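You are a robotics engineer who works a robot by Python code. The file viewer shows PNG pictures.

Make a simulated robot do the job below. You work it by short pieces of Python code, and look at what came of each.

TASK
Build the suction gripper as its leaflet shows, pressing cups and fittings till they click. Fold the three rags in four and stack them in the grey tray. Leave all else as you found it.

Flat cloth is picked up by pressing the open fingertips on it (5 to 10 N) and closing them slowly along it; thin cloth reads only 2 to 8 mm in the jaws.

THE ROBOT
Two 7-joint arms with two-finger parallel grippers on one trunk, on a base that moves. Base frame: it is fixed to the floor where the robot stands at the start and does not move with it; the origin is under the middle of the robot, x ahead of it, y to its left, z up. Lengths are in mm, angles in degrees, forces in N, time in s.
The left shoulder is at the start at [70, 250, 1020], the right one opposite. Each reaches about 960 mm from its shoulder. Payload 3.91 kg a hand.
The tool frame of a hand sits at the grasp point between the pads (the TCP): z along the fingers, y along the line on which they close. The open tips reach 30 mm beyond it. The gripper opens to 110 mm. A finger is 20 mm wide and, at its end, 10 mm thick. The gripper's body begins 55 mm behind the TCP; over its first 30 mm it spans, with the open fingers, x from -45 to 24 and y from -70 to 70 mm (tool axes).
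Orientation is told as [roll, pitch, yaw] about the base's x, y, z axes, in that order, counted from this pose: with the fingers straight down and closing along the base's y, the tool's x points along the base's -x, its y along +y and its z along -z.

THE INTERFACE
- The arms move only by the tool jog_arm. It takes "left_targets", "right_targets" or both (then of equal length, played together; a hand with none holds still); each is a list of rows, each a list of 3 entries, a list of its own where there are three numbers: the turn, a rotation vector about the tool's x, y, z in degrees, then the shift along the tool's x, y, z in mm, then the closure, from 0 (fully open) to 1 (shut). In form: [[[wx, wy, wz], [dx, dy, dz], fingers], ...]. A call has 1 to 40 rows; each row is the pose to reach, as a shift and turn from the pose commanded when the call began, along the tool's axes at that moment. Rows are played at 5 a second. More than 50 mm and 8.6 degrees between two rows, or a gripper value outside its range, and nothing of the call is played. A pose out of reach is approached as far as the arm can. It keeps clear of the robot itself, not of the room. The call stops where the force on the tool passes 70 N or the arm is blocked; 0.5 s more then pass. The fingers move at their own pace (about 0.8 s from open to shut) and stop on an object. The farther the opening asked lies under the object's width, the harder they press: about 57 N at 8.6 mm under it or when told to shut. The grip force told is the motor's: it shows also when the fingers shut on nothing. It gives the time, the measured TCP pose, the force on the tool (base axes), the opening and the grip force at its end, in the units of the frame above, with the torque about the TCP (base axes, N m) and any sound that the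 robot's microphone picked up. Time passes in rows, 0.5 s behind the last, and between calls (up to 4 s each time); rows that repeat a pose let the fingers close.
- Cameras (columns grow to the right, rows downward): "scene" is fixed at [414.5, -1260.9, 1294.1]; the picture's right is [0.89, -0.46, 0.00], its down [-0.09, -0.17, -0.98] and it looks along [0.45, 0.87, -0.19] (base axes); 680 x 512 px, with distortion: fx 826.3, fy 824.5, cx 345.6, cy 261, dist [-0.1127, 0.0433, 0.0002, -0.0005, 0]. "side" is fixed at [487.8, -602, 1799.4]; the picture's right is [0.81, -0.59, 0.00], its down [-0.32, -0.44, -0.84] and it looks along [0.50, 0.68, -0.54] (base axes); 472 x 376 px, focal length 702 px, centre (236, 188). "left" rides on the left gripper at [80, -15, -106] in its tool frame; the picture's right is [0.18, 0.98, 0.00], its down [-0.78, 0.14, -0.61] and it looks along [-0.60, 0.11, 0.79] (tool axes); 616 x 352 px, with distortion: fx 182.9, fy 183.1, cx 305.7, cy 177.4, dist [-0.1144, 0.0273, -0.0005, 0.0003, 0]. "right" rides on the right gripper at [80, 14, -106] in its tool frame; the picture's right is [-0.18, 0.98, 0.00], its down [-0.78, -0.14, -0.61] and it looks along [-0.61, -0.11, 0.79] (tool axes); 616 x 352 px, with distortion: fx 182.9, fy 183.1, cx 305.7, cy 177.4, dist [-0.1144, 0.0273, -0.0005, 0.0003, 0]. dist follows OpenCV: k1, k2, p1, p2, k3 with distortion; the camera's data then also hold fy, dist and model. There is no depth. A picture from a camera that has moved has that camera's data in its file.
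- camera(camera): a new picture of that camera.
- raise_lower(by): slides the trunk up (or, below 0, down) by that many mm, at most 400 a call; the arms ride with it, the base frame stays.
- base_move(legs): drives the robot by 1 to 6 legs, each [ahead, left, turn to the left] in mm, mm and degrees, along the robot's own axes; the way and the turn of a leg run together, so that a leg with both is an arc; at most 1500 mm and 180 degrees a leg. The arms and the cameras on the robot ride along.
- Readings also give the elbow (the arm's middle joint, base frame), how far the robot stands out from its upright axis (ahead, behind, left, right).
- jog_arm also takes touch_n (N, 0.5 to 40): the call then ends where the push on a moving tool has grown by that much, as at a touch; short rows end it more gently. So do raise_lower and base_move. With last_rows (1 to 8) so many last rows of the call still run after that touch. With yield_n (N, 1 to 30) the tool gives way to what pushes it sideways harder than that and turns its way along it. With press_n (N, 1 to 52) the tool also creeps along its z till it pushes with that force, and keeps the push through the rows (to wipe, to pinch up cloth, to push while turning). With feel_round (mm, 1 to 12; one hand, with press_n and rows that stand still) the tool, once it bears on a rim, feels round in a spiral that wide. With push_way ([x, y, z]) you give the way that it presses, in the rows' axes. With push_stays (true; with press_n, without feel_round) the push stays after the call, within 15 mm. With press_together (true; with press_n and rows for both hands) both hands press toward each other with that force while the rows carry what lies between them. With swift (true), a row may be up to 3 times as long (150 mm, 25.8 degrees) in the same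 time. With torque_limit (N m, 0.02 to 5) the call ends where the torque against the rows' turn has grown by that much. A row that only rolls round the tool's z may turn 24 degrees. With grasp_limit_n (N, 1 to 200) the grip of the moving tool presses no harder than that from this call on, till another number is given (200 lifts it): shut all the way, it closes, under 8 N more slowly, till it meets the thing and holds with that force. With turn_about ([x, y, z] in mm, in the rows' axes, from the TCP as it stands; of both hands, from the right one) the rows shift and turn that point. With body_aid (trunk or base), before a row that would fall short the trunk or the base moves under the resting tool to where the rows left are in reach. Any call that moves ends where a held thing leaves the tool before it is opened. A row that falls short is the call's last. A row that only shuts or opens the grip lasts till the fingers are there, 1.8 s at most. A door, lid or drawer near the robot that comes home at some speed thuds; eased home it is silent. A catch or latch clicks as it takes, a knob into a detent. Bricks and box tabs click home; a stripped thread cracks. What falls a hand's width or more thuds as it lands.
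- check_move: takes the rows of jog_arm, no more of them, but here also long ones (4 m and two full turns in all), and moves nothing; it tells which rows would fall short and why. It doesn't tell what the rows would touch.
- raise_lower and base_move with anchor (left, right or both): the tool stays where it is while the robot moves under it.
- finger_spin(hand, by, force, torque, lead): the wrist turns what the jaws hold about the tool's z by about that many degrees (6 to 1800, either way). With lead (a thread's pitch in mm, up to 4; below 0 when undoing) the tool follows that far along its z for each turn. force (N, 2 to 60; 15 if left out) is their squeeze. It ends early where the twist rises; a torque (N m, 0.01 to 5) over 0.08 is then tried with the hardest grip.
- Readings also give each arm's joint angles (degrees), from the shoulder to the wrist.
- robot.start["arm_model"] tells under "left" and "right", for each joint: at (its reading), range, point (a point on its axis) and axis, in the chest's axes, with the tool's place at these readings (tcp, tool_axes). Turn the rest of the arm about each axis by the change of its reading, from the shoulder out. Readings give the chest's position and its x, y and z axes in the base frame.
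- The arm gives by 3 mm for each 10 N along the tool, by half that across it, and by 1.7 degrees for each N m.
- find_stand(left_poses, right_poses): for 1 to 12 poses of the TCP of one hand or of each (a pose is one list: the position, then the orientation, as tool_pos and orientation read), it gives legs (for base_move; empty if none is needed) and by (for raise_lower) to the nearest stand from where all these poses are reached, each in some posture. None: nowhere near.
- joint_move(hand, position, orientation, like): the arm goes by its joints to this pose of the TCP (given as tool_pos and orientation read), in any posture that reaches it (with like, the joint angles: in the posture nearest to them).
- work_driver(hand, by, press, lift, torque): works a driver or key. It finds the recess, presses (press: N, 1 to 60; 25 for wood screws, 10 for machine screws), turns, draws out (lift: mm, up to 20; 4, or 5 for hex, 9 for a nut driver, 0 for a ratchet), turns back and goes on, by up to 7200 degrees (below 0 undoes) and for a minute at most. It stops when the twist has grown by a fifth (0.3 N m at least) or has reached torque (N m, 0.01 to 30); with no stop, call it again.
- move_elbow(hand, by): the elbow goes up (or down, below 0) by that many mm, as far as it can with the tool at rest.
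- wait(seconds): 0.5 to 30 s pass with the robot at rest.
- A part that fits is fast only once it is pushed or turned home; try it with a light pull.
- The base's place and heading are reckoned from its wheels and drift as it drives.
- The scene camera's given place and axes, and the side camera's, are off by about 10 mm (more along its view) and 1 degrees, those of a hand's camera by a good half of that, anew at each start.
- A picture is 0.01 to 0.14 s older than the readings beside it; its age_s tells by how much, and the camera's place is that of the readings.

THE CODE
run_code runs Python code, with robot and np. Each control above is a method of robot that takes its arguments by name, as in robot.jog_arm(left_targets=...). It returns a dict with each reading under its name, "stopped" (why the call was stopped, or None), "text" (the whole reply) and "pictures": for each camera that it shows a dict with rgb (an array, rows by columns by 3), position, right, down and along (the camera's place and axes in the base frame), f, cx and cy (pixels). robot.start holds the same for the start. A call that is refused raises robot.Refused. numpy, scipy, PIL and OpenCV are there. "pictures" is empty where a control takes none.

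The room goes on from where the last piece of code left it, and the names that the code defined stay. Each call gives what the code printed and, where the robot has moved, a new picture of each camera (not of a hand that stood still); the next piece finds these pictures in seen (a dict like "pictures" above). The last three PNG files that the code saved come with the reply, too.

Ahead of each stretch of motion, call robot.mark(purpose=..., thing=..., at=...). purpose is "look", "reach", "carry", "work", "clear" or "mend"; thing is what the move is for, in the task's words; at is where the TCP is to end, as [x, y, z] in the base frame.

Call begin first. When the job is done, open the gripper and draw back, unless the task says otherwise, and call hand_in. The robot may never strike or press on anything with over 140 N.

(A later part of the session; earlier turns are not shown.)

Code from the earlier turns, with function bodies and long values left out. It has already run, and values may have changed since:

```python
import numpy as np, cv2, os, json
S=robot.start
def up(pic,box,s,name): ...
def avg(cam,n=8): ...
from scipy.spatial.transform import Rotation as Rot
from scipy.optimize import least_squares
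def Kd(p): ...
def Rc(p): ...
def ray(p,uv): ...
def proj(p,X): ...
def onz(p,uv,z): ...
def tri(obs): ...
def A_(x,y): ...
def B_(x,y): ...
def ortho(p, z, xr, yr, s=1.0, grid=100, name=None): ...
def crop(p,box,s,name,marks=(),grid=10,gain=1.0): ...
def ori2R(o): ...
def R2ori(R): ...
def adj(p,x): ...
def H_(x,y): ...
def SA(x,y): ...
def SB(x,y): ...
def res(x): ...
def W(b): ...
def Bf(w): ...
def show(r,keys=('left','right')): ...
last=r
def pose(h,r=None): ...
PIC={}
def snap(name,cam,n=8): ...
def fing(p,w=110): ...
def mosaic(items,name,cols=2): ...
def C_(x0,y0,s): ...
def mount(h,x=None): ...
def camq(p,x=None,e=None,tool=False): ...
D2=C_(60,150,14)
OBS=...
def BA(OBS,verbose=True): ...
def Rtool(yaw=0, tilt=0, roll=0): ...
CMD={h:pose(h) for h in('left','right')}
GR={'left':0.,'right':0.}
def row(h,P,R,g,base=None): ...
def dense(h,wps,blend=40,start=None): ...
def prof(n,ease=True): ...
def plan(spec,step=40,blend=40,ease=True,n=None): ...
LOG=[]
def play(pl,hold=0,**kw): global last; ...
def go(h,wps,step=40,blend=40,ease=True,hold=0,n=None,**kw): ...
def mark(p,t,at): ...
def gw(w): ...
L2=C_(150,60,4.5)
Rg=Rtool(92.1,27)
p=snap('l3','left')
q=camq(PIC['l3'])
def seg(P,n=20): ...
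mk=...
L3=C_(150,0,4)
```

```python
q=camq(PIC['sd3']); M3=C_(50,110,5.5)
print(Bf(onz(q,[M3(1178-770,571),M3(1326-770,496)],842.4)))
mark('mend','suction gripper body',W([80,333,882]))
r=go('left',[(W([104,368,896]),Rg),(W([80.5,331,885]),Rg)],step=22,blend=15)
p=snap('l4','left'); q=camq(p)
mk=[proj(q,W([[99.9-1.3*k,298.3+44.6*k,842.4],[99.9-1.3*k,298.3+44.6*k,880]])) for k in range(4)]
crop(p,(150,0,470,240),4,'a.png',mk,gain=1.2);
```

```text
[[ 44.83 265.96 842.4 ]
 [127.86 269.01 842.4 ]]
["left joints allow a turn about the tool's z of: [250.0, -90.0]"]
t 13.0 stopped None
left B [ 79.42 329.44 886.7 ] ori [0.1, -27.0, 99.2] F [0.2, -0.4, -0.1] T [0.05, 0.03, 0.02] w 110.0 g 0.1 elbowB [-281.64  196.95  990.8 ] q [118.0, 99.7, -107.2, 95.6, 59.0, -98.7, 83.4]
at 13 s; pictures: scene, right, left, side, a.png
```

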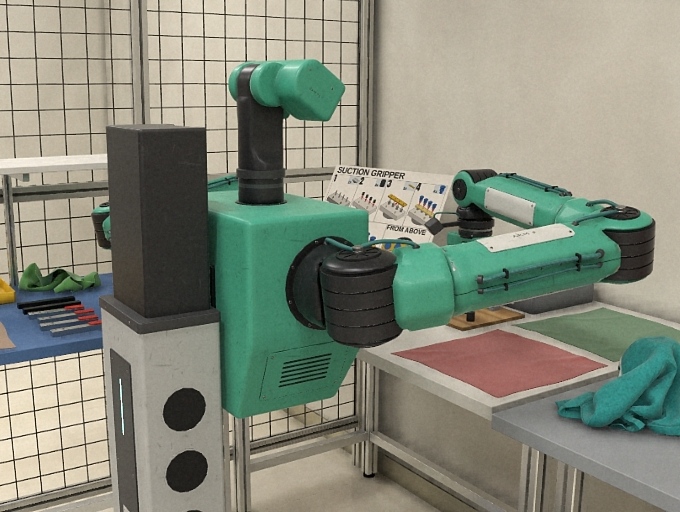

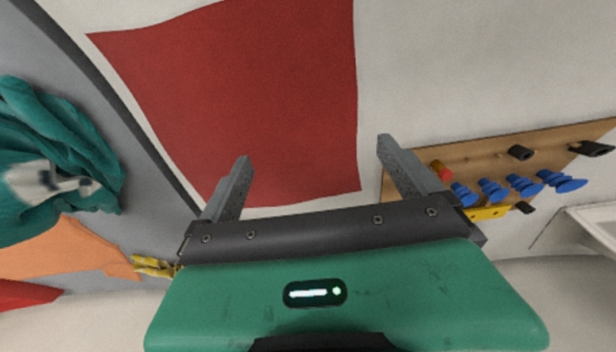

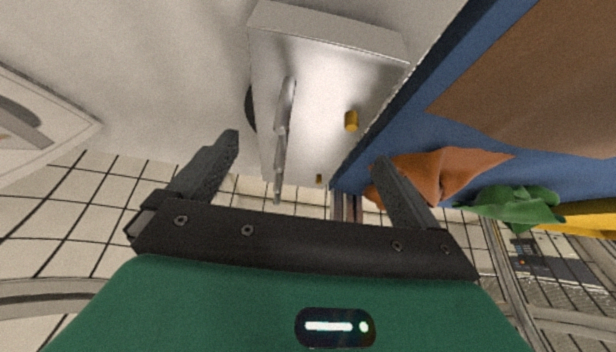

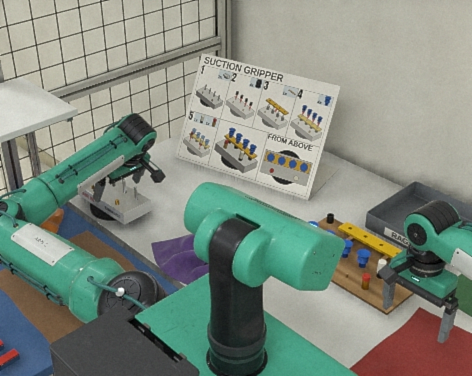

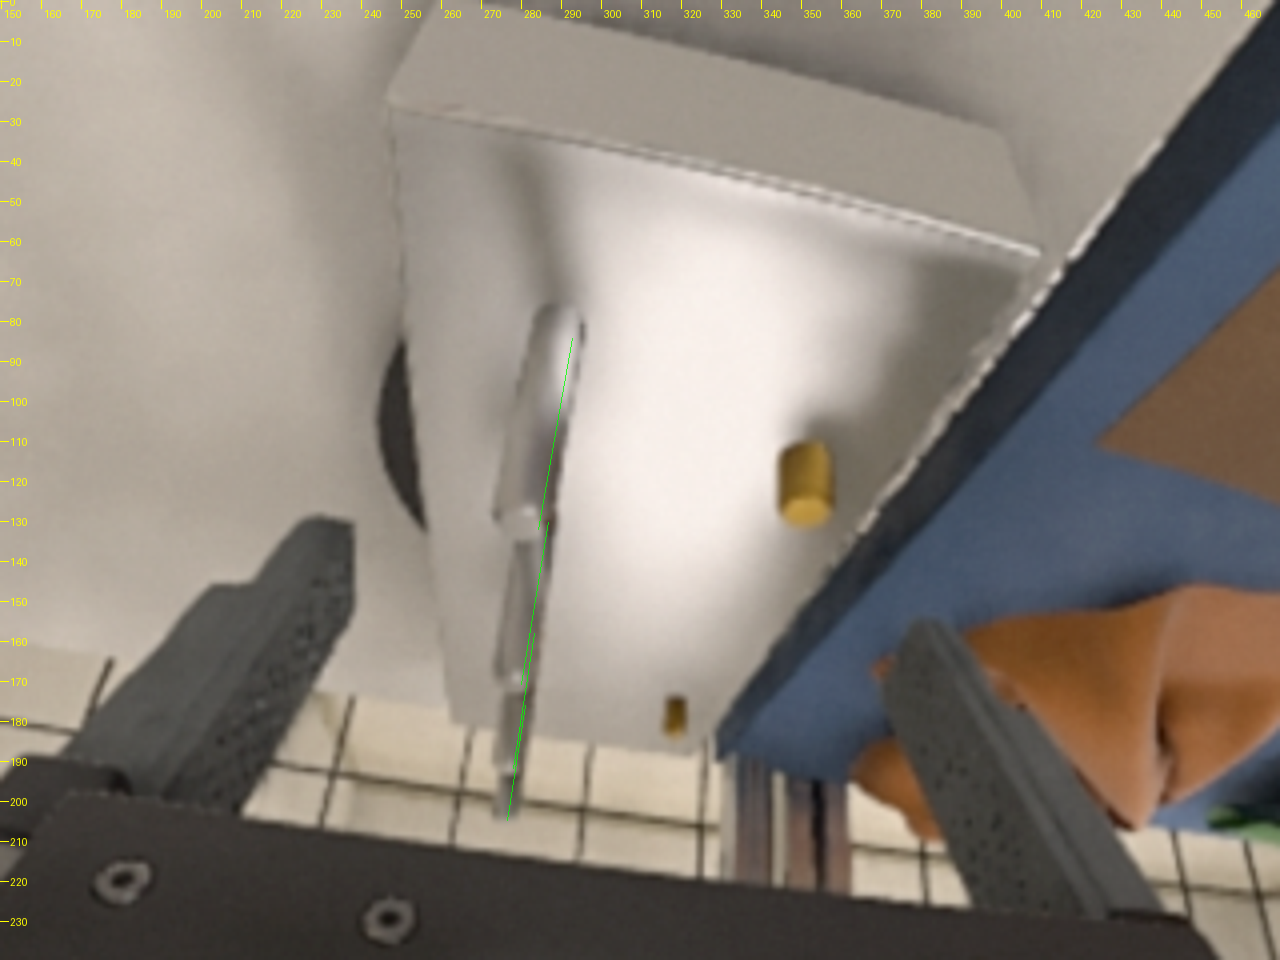

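```python
cs=Bf(onz(q,[L3(390,102),L3(1040,254),L3(455,722),L3(708,752)],842.4)); print(cs,cs.mean(0))
cb=cs.mean(0)
mark('reach','suction gripper body',W([cb[0],cb[1]-14,849]))
r=go('left',[(W([cb[0]+1,cb[1]-12.5,847.5]),Rg)],step=12,touch_n=8)
if not r['stopped']:
    r=play({'left':[(*CMD['left'],1.0)]},grasp_limit_n=200)
p=snap('l5','left'); crop(p,(150,0,470,240),4,'a.png',gain=1.2);
```

```text
[[126.26 270.36 842.4 ]
 [ 41.84 267.14 842.4 ]
 [118.24 454.11 842.4 ]
 [ 32.16 445.75 842.4 ]] [ 79.62 359.34 842.4 ]
["left joints allow a turn about the tool's z of: [250.0, -90.0]"]
t 15.1 stopped None
left B [ 79.5  346.06 848.8 ] ori [0.1, -26.9, 99.2] F [0.5, -0.1, 0.1] T [0.01, 0.08, 0.04] w 110.0 g 0.1 elbowB [-284.56  196.11  990.9 ] q [114.9, 99.9, -109.9, 93.0, 59.1, -92.3, 83.9]
["left joints allow a turn about the tool's z of: [250.0, -90.0]"]
t 16.1 stopped None
left B [ 80.31 345.26 849.3 ] ori [0.1, -26.9, 99.2] F [2.4, -1.5, 0.7] T [-0.04, 0.06, 0.05] w 86.0 g 57.1 elbowB [-283.78  195.91  992.  ] q [114.7, 99.8, -109.8, 93.0, 59.3, -92.2, 83.9]
at 16 s; pictures: scene, left, side, a.png
```

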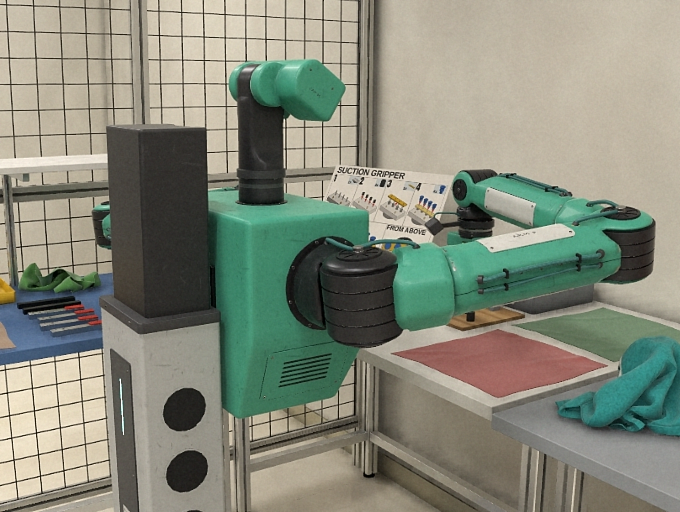

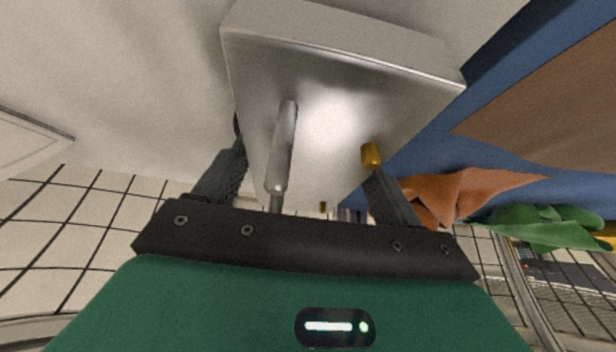

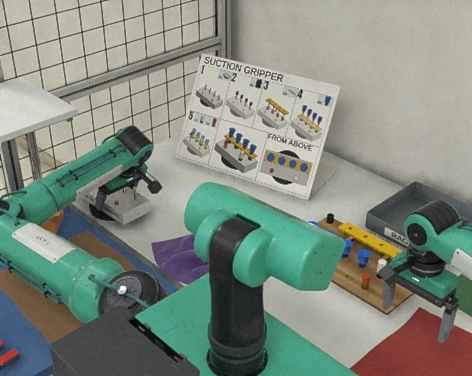

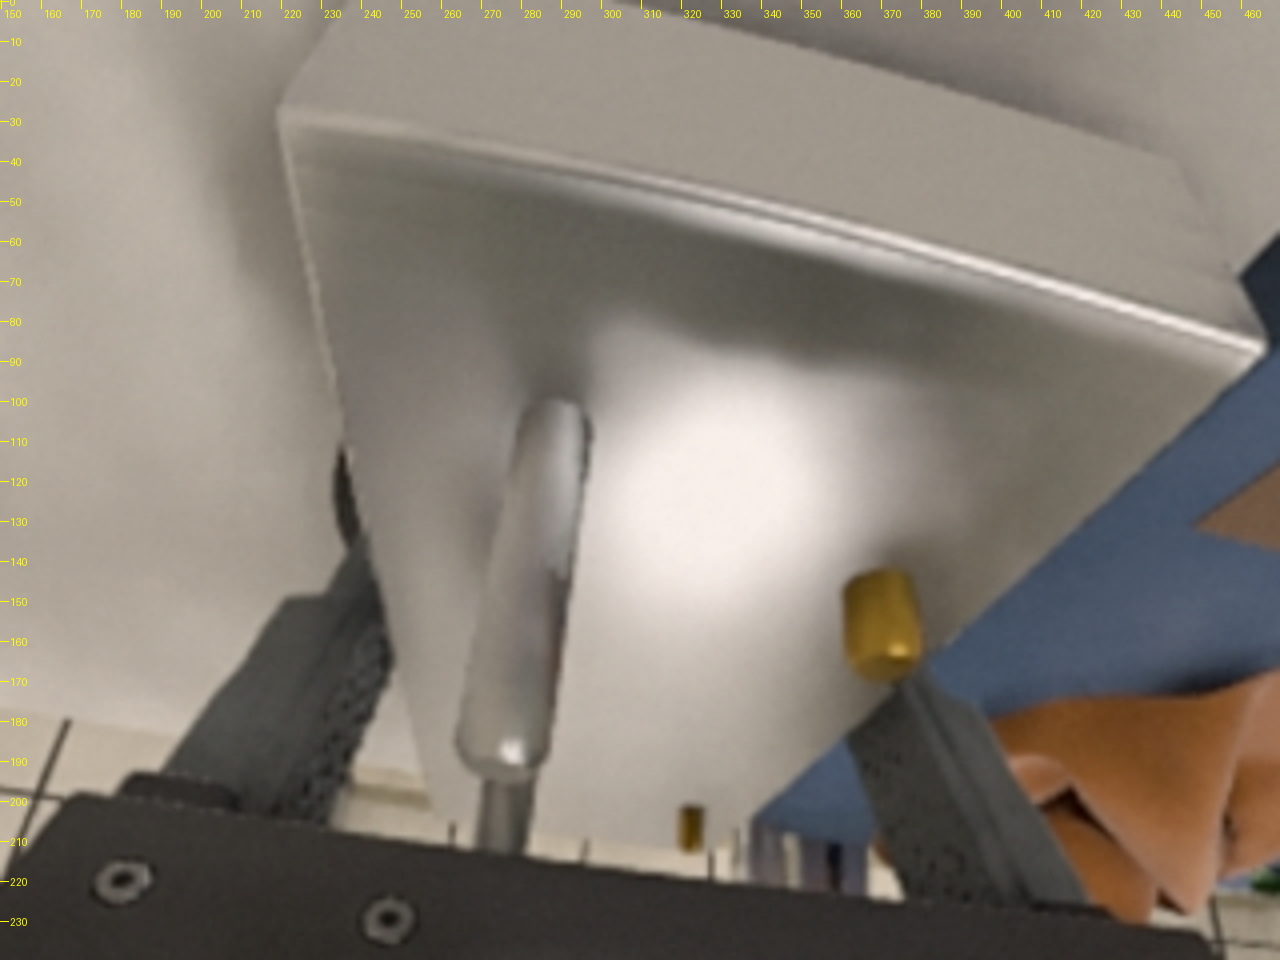

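```python
def chk(spec):
    c=robot.check_move(**{h+'_targets':[row(h,w[0],w[1],w[2] if len(w)>2 else GR[h]) for w in v] for h,v in spec.items()}); print(c['text']); return c
Rp=Rtool(90,27)
wl=[(W([84,328,885]),Rg),(W([100,250,955]),Rg),(W([122,-130,955]),Rp),(W([126,-228,900]),Rp),(W([126,-228,868]),Rp)]
wr=[(W([170,-580,960]),Rtool(0))]
pl_=plan({'left':wl,'right':wr},step=36,blend=50); print(len(pl_['left']))
chk(pl_);
```

```text
21
every row is in reach
at 16 s; pictures: scene, side
```

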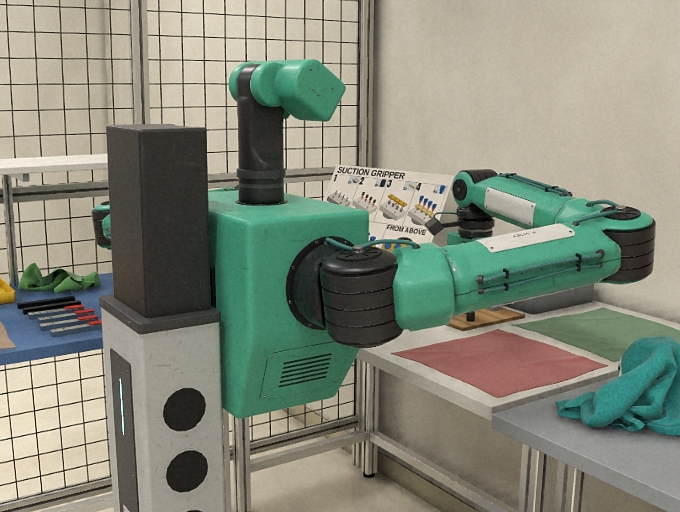

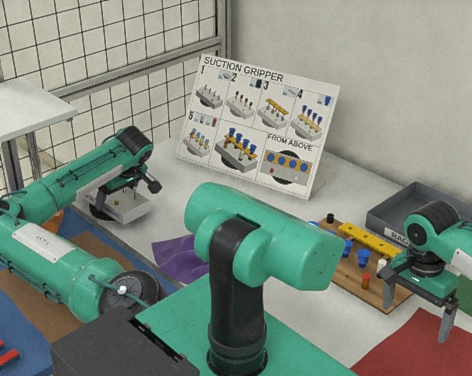

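```python
mark('carry','suction gripper body',W([126,-228,849]))
r=go('left',[(W([82,340,880]),Rg)],step=14)
p=snap('l6','left'); crop(p,(150,0,470,240),4,'a.png',gain=1.2)
d=np.abs(PIC['l6']['rgb'][90:200,260:300].astype(float)-PIC['l5']['rgb'][90:200,260:300]).mean(); print(d)
```

```text
["left joints allow a turn about the tool's z of: [250.0, -90.0]"]
t 17.5 stopped None
left B [ 80.83 339.85 880.9 ] ori [0.3, -26.3, 99.1] F [0.5, -0.2, -17.9] T [-0.21, 0.04, 0.04] w 86.0 g 57.0 elbowB [-280.47  196.6   994.1 ] q [115.5, 99.3, -105.6, 93.8, 59.9, -97.3, 82.5]
3.888939393939394
at 18 s; pictures: scene, left, side, a.png
```

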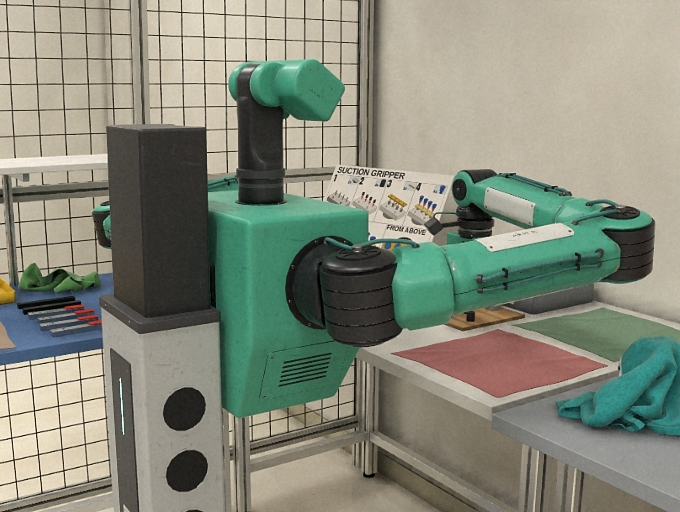

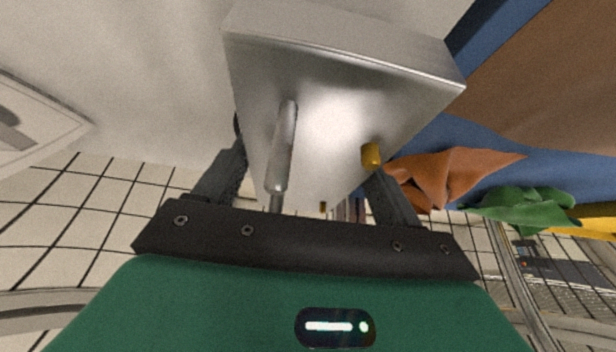

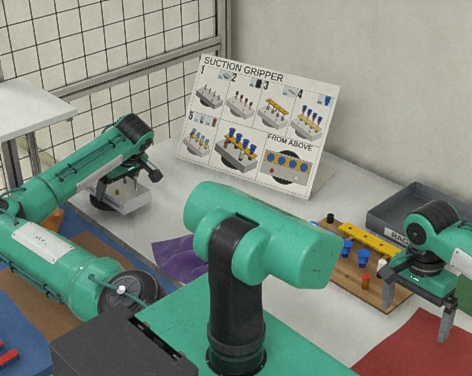

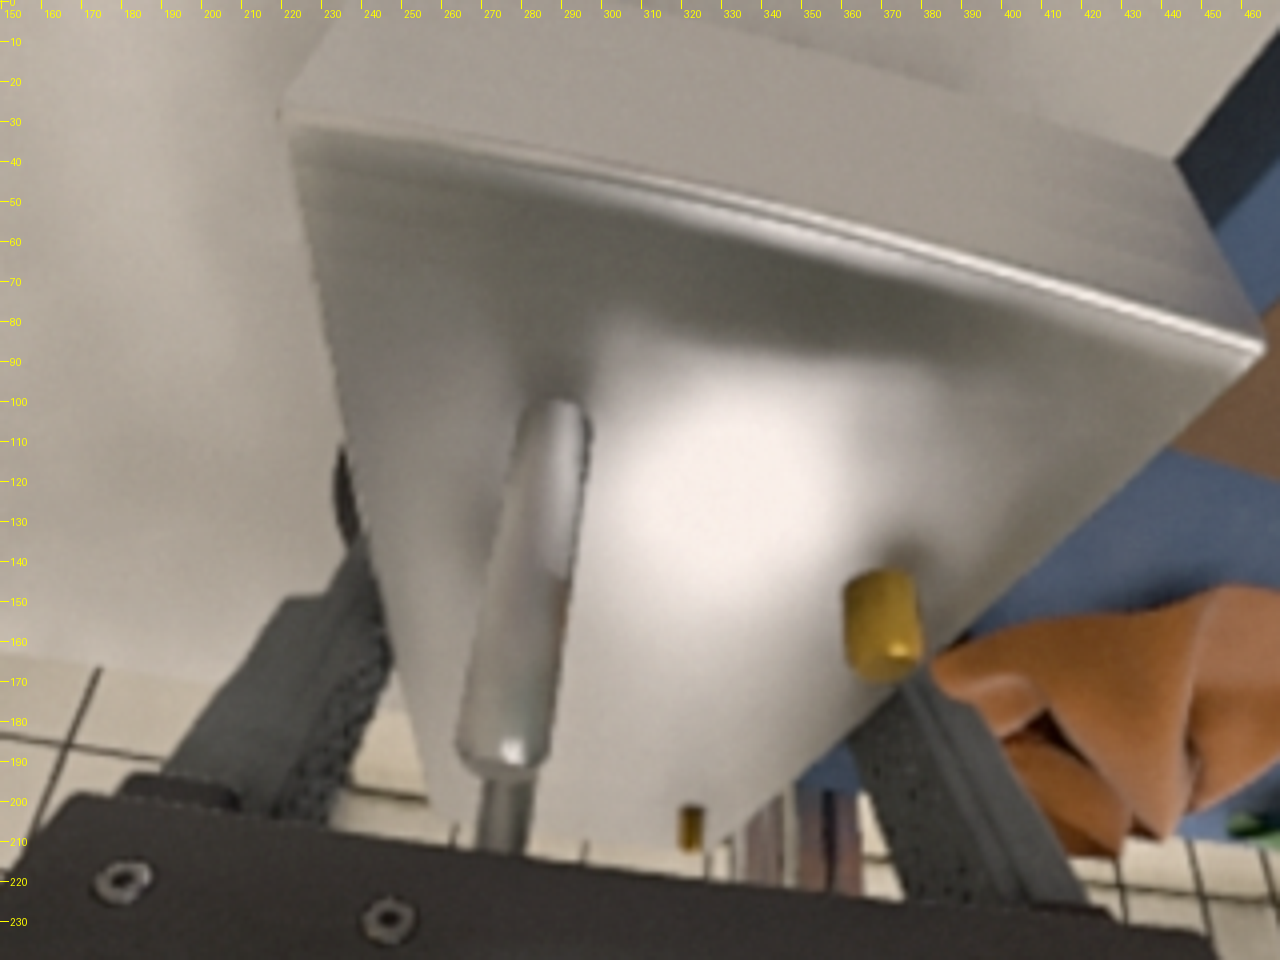

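```python
Rp=Rtool(90,27.5)
wl=[(W([98,260,958]),Rg),(W([122,-130,958]),Rp),(W([126,-228,905]),Rp),(W([126,-228,862]),Rp)]
r=play(plan({'left':wl,'right':wr},step=36,blend=50))
```

```text
["left joints allow a turn about the tool's z of: [340.0, 0.0]", "right joints allow a turn about the tool's z of: [90.0, -250.0]"]
t 25.7 stopped None
left B [ 125.11 -230.4   863.6 ] ori [-0.1, -27.5, 97.2] F [0.7, 0.1, -17.4] T [-0.28, 0.04, 0.05] w 86.0 g 57.2 elbowB [  52.14    5.81 1200.1 ] q [-56.5, 146.8, 55.3, 127.2, 100.8, -89.9, 172.6]
right B [ 168.34 -580.78  960.8 ] ori [0.0, 0.3, 7.2] F [0.0, 0.0, -0.2] T [0.0, 0.0, -0.01] w 110.0 g 0.0 elbowB [  79.3  -935.31 1082.  ] q [100.4, 38.8, -80.7, 116.3, 104.5, -100.4, 79.7]
at 26 s; pictures: scene, right, left, side
```

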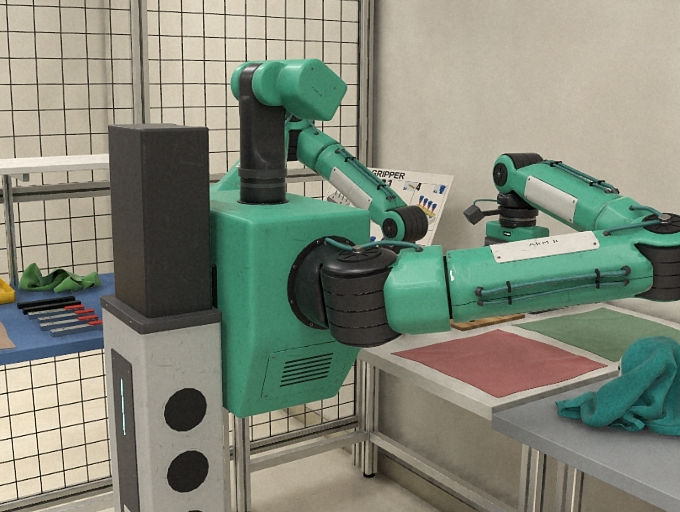

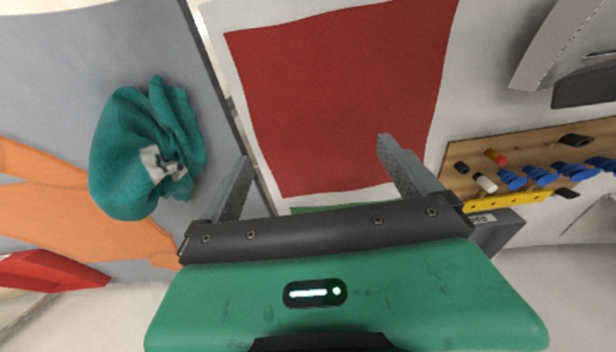

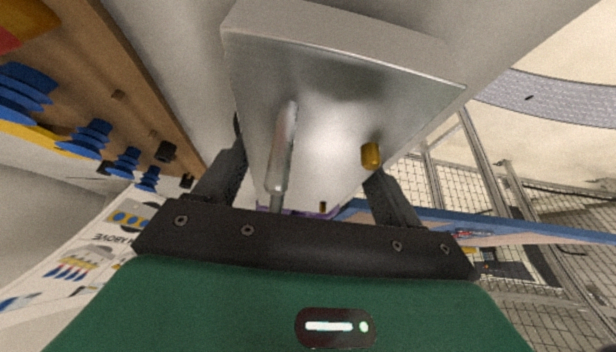

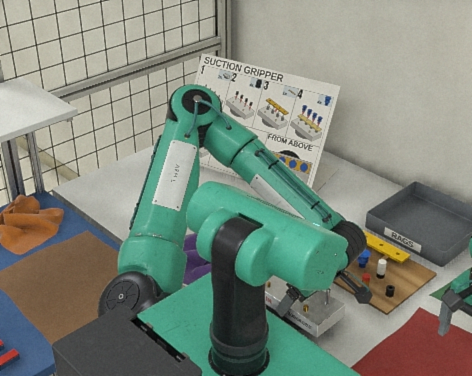

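```python
r=go('left',[(W([126,-228,840]),Rp)],step=4,ease=False,touch_n=13)
p=snap('l7','left',4)
```

```text
["left joints allow a turn about the tool's z of: [340.0, 0.0]", "stopped in row 6 (left hand): the force on the tool changed by as much as was asked; the commanded pose now lies on the row's line, as far along as the tool got"]
t 27.5 stopped stopped in row 6 (left hand): the force on the tool changed by as much as was asked; the commanded pose now lies on the row's line, as far along as the tool got
left B [ 126.12 -229.62  852.1 ] ori [0.2, -27.9, 97.0] F [0.9, -1.0, -15.9] T [-0.14, 0.15, 0.04] w 86.0 g 57.5 elbowB [  58.21    6.76 1188.1 ] q [-58.7, 146.6, 55.6, 126.9, 99.1, -90.4, 173.1]
at 27 s; pictures: scene, left, side
```

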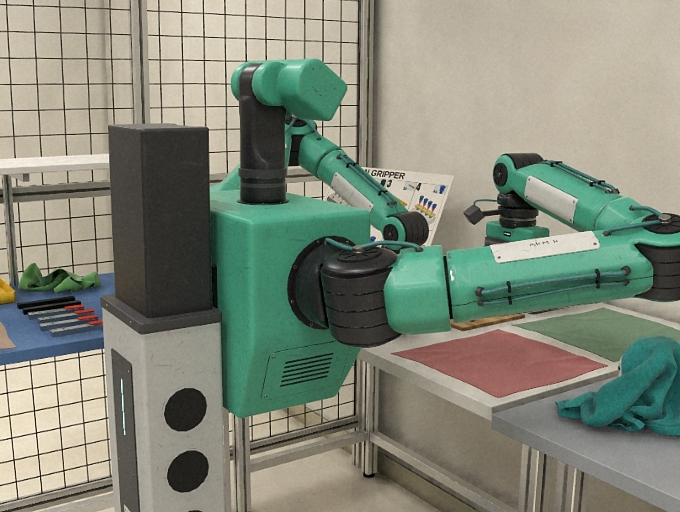

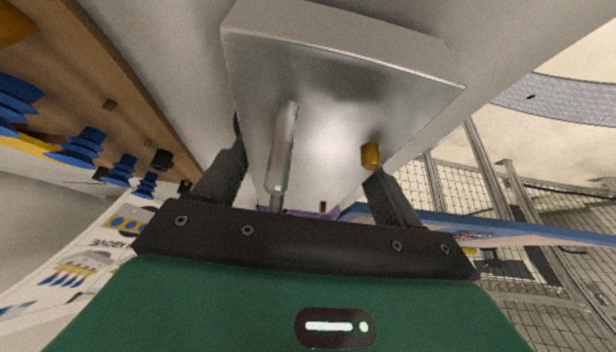

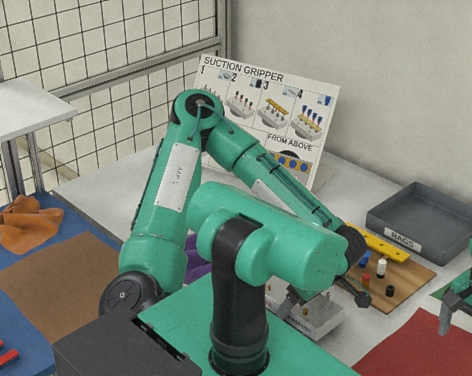

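```python
AM=S['arm_model']
def FK(h,q,r=None):
    r=r or last; m=AM[h]; R=np.eye(3); t=np.zeros(3); pts=[]
    for i in range(7):
        p=np.array(m['point'][i]); a=np.array(m['axis'][i]); a=a/np.linalg.norm(a)
        pts.append(R@p+t)
        Ri=Rot.from_rotvec(a*np.radians(q[i]-m['at'][i])).as_matrix()
        t=R@(p-Ri@p)+t; R=R@Ri
    C=np.array(r['chest axes']).T; c=np.array(r['chest position'])
    T=C@R@np.array(m['tool_axes']).T; u,s,vt=np.linalg.svd(T)
    return C@(R@np.array(m['tcp'])+t)+c,u@vt,np.array(pts)@C.T+c
P,R,pts=FK('left',last['left_joint angles']); print(Bf(P),R2ori(R),Bf(pts))
def IK(h,P,R,q0,w=0.02,r=None):
    lo,hi=np.array(AM[h]['range']).T
    def f(q):
        p,Rr,_=FK(h,q,r); return np.r_[p-P,Rot.from_matrix(R.T@Rr).as_rotvec(degrees=True)*4,(q-q0)*w]
    o=least_squares(f,np.clip(q0,lo+1.1,hi-1.1),bounds=(lo+1,hi-1)); return o.x,np.linalg.norm(o.fun[:6])
q0=np.array([120,55,-108,110,103,-98,45.])
for b,y in (((290,-58,930),0),((420,-60,850),0),((144,-150,880),0),((144,-282,880),0),((144,-282,900),-90),((414,-195,850),-90)):
    q,e=IK('left',W(b),Rtool(y),q0); print(b,q,round(e,1),Bf(FK('left',q)[2][3]))
qa,e=IK('left',W([126,-262,950]),Rtool(80,15),np.array(last['left_joint angles'])); print(qa,e)
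qb,e=IK('left',W([290,-58,950]),Rtool(0),q0)
for a in np.linspace(0,1,9):
    P,R,pts=FK('left',qa+(qb-qa)*a); print(round(a,2),Bf(P),R2ori(R),Bf(pts[3]))
```

```text
[ 123.18 -230.59  854.41] [ -0.09 -27.94  97.11] [[-239.18 -277.23 1019.7 ]
 [-239.41 -201.63 1019.77]
 [-153.88 -135.31 1071.76]
 [  59.22    5.54 1188.11]
 [  92.87  -98.09 1137.74]
 [ 122.82 -319.61 1022.27]
 [ 122.88 -293.88  973.66]]
(290, -58, 930) [ 114.22   58.06 -108.72   93.4   102.64  -91.29   33.24] 0.0 [ -30.02  128.38 1107.41]
(420, -60, 850) [ 101.16   41.43 -108.17   63.9   102.29  -84.08   20.34] 0.0 [  67.69   49.72 1074.03]
(144, -150, 880) [ 114.91   64.88 -110.27  125.32   99.83  -86.02   58.08] 0.0 [ -68.04  153.05 1092.34]
(144, -282, 880) [ 111.9    45.01 -106.53  124.48  102.28  -80.81   76.09] 0.0 [  37.02   68.46 1124.96]
(144, -282, 900) [109.09  45.83 -99.93 123.95 103.09 -85.87 -13.67] 0.0 [  37.78   72.32 1112.23]
(414, -195, 850) [  99.23   33.2  -103.45   70.05  100.13  -84.76  -54.69] 0.0 [ 101.69    2.13 1070.36]
[-52.11 140.7   67.32 125.32 109.65 -90.47 157.65] 0.0027710079024241647
0.0 [ 126. -262.  950.] [ -0.  -15.   87.2] [  18.39   38.08 1210.86]
0.12 [ 153.95 -129.91  998.91] [ -2.94 -18.12  94.95] [ -88.51   94.43 1243.43]
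0.25 [ 139.03  -11.23 1021.27] [ -3.83 -13.55  99.02] [-185.64  141.04 1220.09]
0.38 [116.24  67.55 998.87] [-4.02 -4.22 96.46] [-245.89  175.01 1155.93]
0.5 [118.69  92.6  948.21] [-6.01  5.82 86.18] [-254.52  194.3  1078.45]
0.62 [153.72  67.92 902.49] [-10.61  11.92  68.55] [-214.2   198.11 1018.7 ]
0.75 [205.13  14.45 885.35] [-14.3   11.09  46.79] [-144.06  186.93 1000.98]
0.88 [253.56 -37.2  901.57] [-11.46   5.25  25.44] [ -72.99  162.37 1035.11]
1.0 [290. -58. 950.] [ 0.  -0.   7.2] [ -30.2   126.67 1114.02]
at 27 s; pictures: none, as the robot has not moved
```

```python
X,e=tri([(camq(PIC['sd0']),A_(568,597)),(camq(PIC['sc0']),B_(712,327))]); print('purple peak',Bf(X),e)
mark('clear','suction gripper body',W([126,-255,975]))
P0=CMD['left'][0]
r=play({'left':[(P0+[0,0,-1.5],Rp,1.0),(P0+[0,0,-2],Rp,0.1),(P0+[0,0,-2],Rp,0.)]})
r=go('left',[(W([126,-250,895]),Rp),(W([128,-250,975]),Rtool(78,12))],step=32,blend=25)
p=snap('l8','left')
qb,e=IK('left',W([292,-58,985]),Rtool(0),q0); qa=np.array(last['left_joint angles'])
for a in np.linspace(0,1,9):
    P,R,pts=FK('left',qa+(qb-qa)*a); print(round(a,2),Bf(P),R2ori(R),Bf(pts[3]))
```

```text
purple peak [179.28  71.69 834.03] [array([ 1.9, -0.9]), array([-1.9,  0.7])]
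["left joints allow a turn about the tool's z of: [340.0, 0.0]"]
t 28.5 stopped None
left B [ 125.64 -229.36  850.6 ] ori [0.0, -27.3, 97.1] F [0.7, 0.0, 0.1] T [-0.01, 0.11, 0.05] w 109.8 g 0.0 elbowB [  56.37    5.78 1192.1 ] q [-57.9, 146.8, 54.4, 127.0, 99.2, -88.9, 172.9]
["left joints allow a turn about the tool's z of: [320.0, -20.0]"]
t 30.3 stopped None
left B [ 126.26 -250.    975.  ] ori [-0.2, -11.8, 85.4] F [0.3, -0.4, -0.1] T [0.06, 0.05, 0.0] w 109.8 g 0.0 elbowB [  -7.86   57.44 1219.9 ] q [-48.1, 137.3, 67.0, 125.1, 112.8, -89.9, 152.2]
0.0 [ 122.91 -251.11  976.96] [ -0.45 -11.9   85.54] [  -8.01   56.07 1220.22]
0.12 [ 146.26 -124.65 1021.78] [ -3.61 -13.82  92.92] [-112.66  108.09 1239.78]
0.25 [ 132.72  -12.16 1038.14] [-5.13 -8.8  96.26] [-201.59  150.34 1207.33]
0.38 [ 115.89   61.34 1013.  ] [-6.29  0.12 92.96] [-250.93  180.17 1140.21]
0.5 [124.47  83.34 964.62] [-9.14  8.91 82.07] [-249.71  195.82 1065.94]
0.62 [162.41  58.5  924.2 ] [-13.82  13.31  64.41] [-203.56  196.65 1013.58]
0.75 [213.25   7.48 912.36] [-16.47  11.21  43.59] [-132.75  183.27 1004.36]
0.88 [259.24 -40.4  932.78] [-12.27   5.07  23.72] [ -65.48  157.29 1045.21]
1.0 [292. -58. 985.] [ 0.  -0.   7.2] [ -28.95  120.92 1127.23]
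at 30 s; pictures: scene, left, side
```

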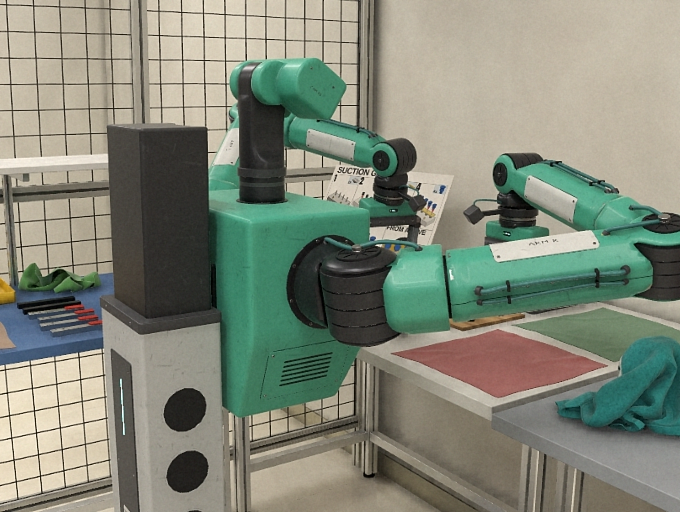

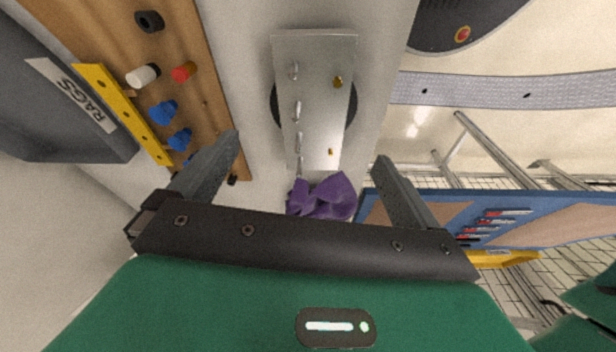

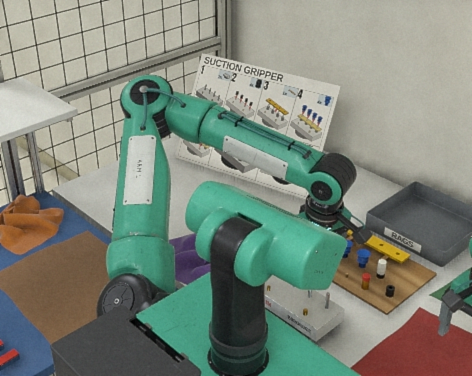

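```python
mark('reach','spacer 1',W([292,-58,848]))
Pt,Rt=W([292,-58,985]),Rtool(0)
try:
    r=robot.joint_move(hand='left',position=[float(v) for v in Pt],orientation=[float(v) for v in R2ori(Rt)],like=[float(v) for v in qb])
    last=r; CMD['left']=(Pt,Rt); print(r['text']); show(r)
    p=snap('l9','left'); crop(p,(100,30,500,230),3.8,'a.png',gain=1.2)
except robot.Refused as e: print('refused',e)
```

```text
time: 37.3
left_tool_pos: [1368.4, 383.0, 984.8]
left_orientation: [-0.1, 0.1, 7.3]
left_wrist_force: [0.4, -0.4, -0.1]
left_torque: [0.06, 0.06, 0.0]
left_width: 109.8
left_grip_force: 0.1
left_joint angles: [115.2, 57.0, -102.4, 90.7, 103.7, -98.7, 33.2]
left_elbow: [1028.1, 524.0, 1117.1]
right_tool_pos: [1310.1, -151.2, 960.7]
right_orientation: [0.0, 0.2, 7.2]
right_wrist_force: [-0.2, -0.3, 0.0]
right_torque: [0.03, -0.02, 0.0]
right_width: 110.0
right_grip_force: 0.1
right_joint angles: [100.9, 38.9, -81.4, 116.3, 104.6, -99.8, 79.5]
right_elbow: [1266.9, -514.0, 1084.9]
trunk travel left (down, up): [-455.0, 485.0]
robot x, y, heading: [820.6, -79.8, 7.4]
stands out: [660.0, 290.0, 650.0, 560.0]
chest position: [823.9, -80.8, 1020.1]
chest axes: [[0.9917, 0.1284, -0.0038], [-0.1284, 0.9917, -0.0008], [0.0037, 0.0013, 1.0]]
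t 37.3 stopped None
left B [292.42 -58.11 984.8 ] ori [-0.1, 0.1, 7.3] F [0.4, -0.4, -0.1] T [0.06, 0.06, 0.0] w 109.8 g 0.1 elbowB [ -27.52  124.43 1117.1 ] q [115.2, 57.0, -102.4, 90.7, 103.7, -98.7, 33.2]
right B [ 167.63 -580.79  960.7 ] ori [0.0, 0.2, 7.2] F [-0.2, -0.3, 0.0] T [0.03, -0.02, 0.0] w 110.0 g 0.1 elbowB [  79.3  -935.31 1084.9 ] q [100.9, 38.9, -81.4, 116.3, 104.6, -99.8, 79.5]
at 37 s; pictures: scene, left, side, a.png
```

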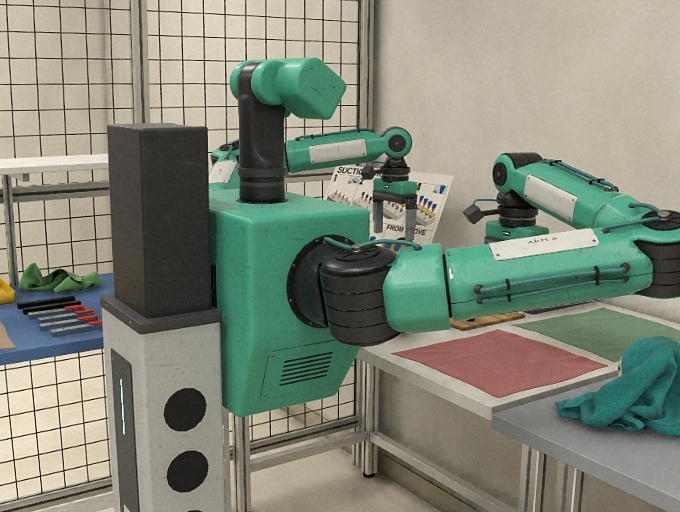

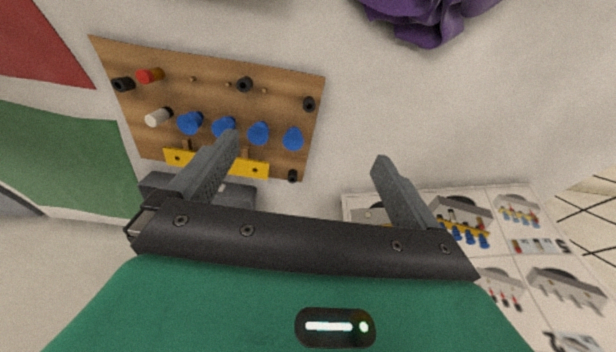

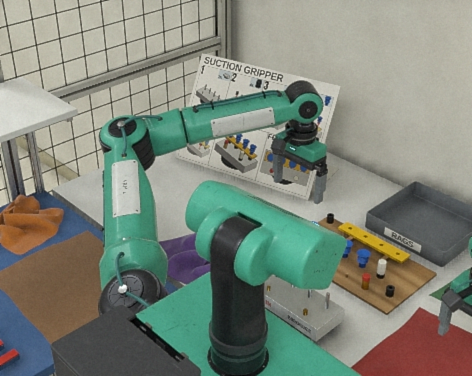

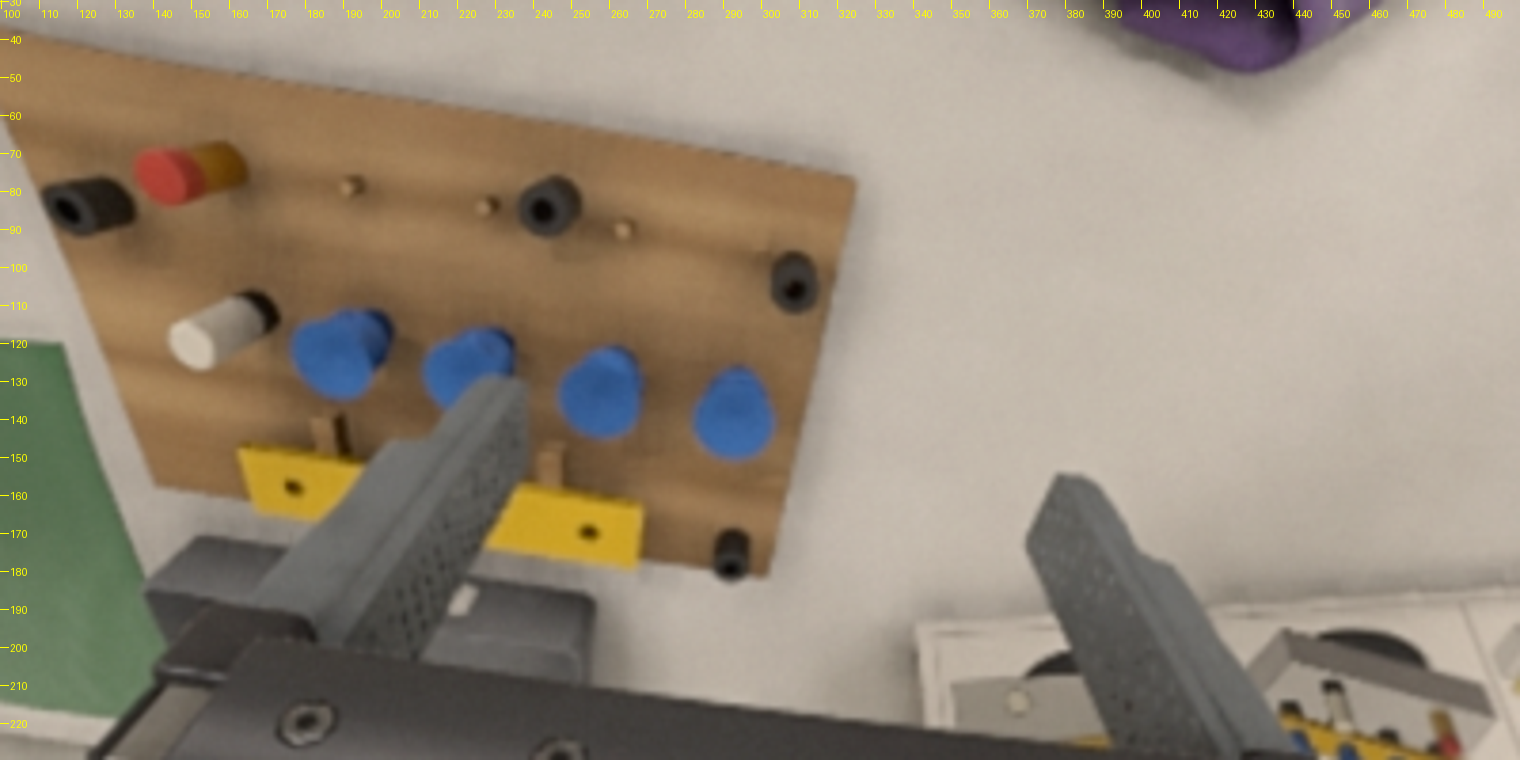

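```python
crop(PIC['l8'],(60,0,380,200),4.8,'a.png',gain=1.2)
snap('sd9','side'); crop(PIC['sd9'],(250,250,400,360),9,'b.png');
```

```text
at 37 s; pictures: a.png, b.png
```

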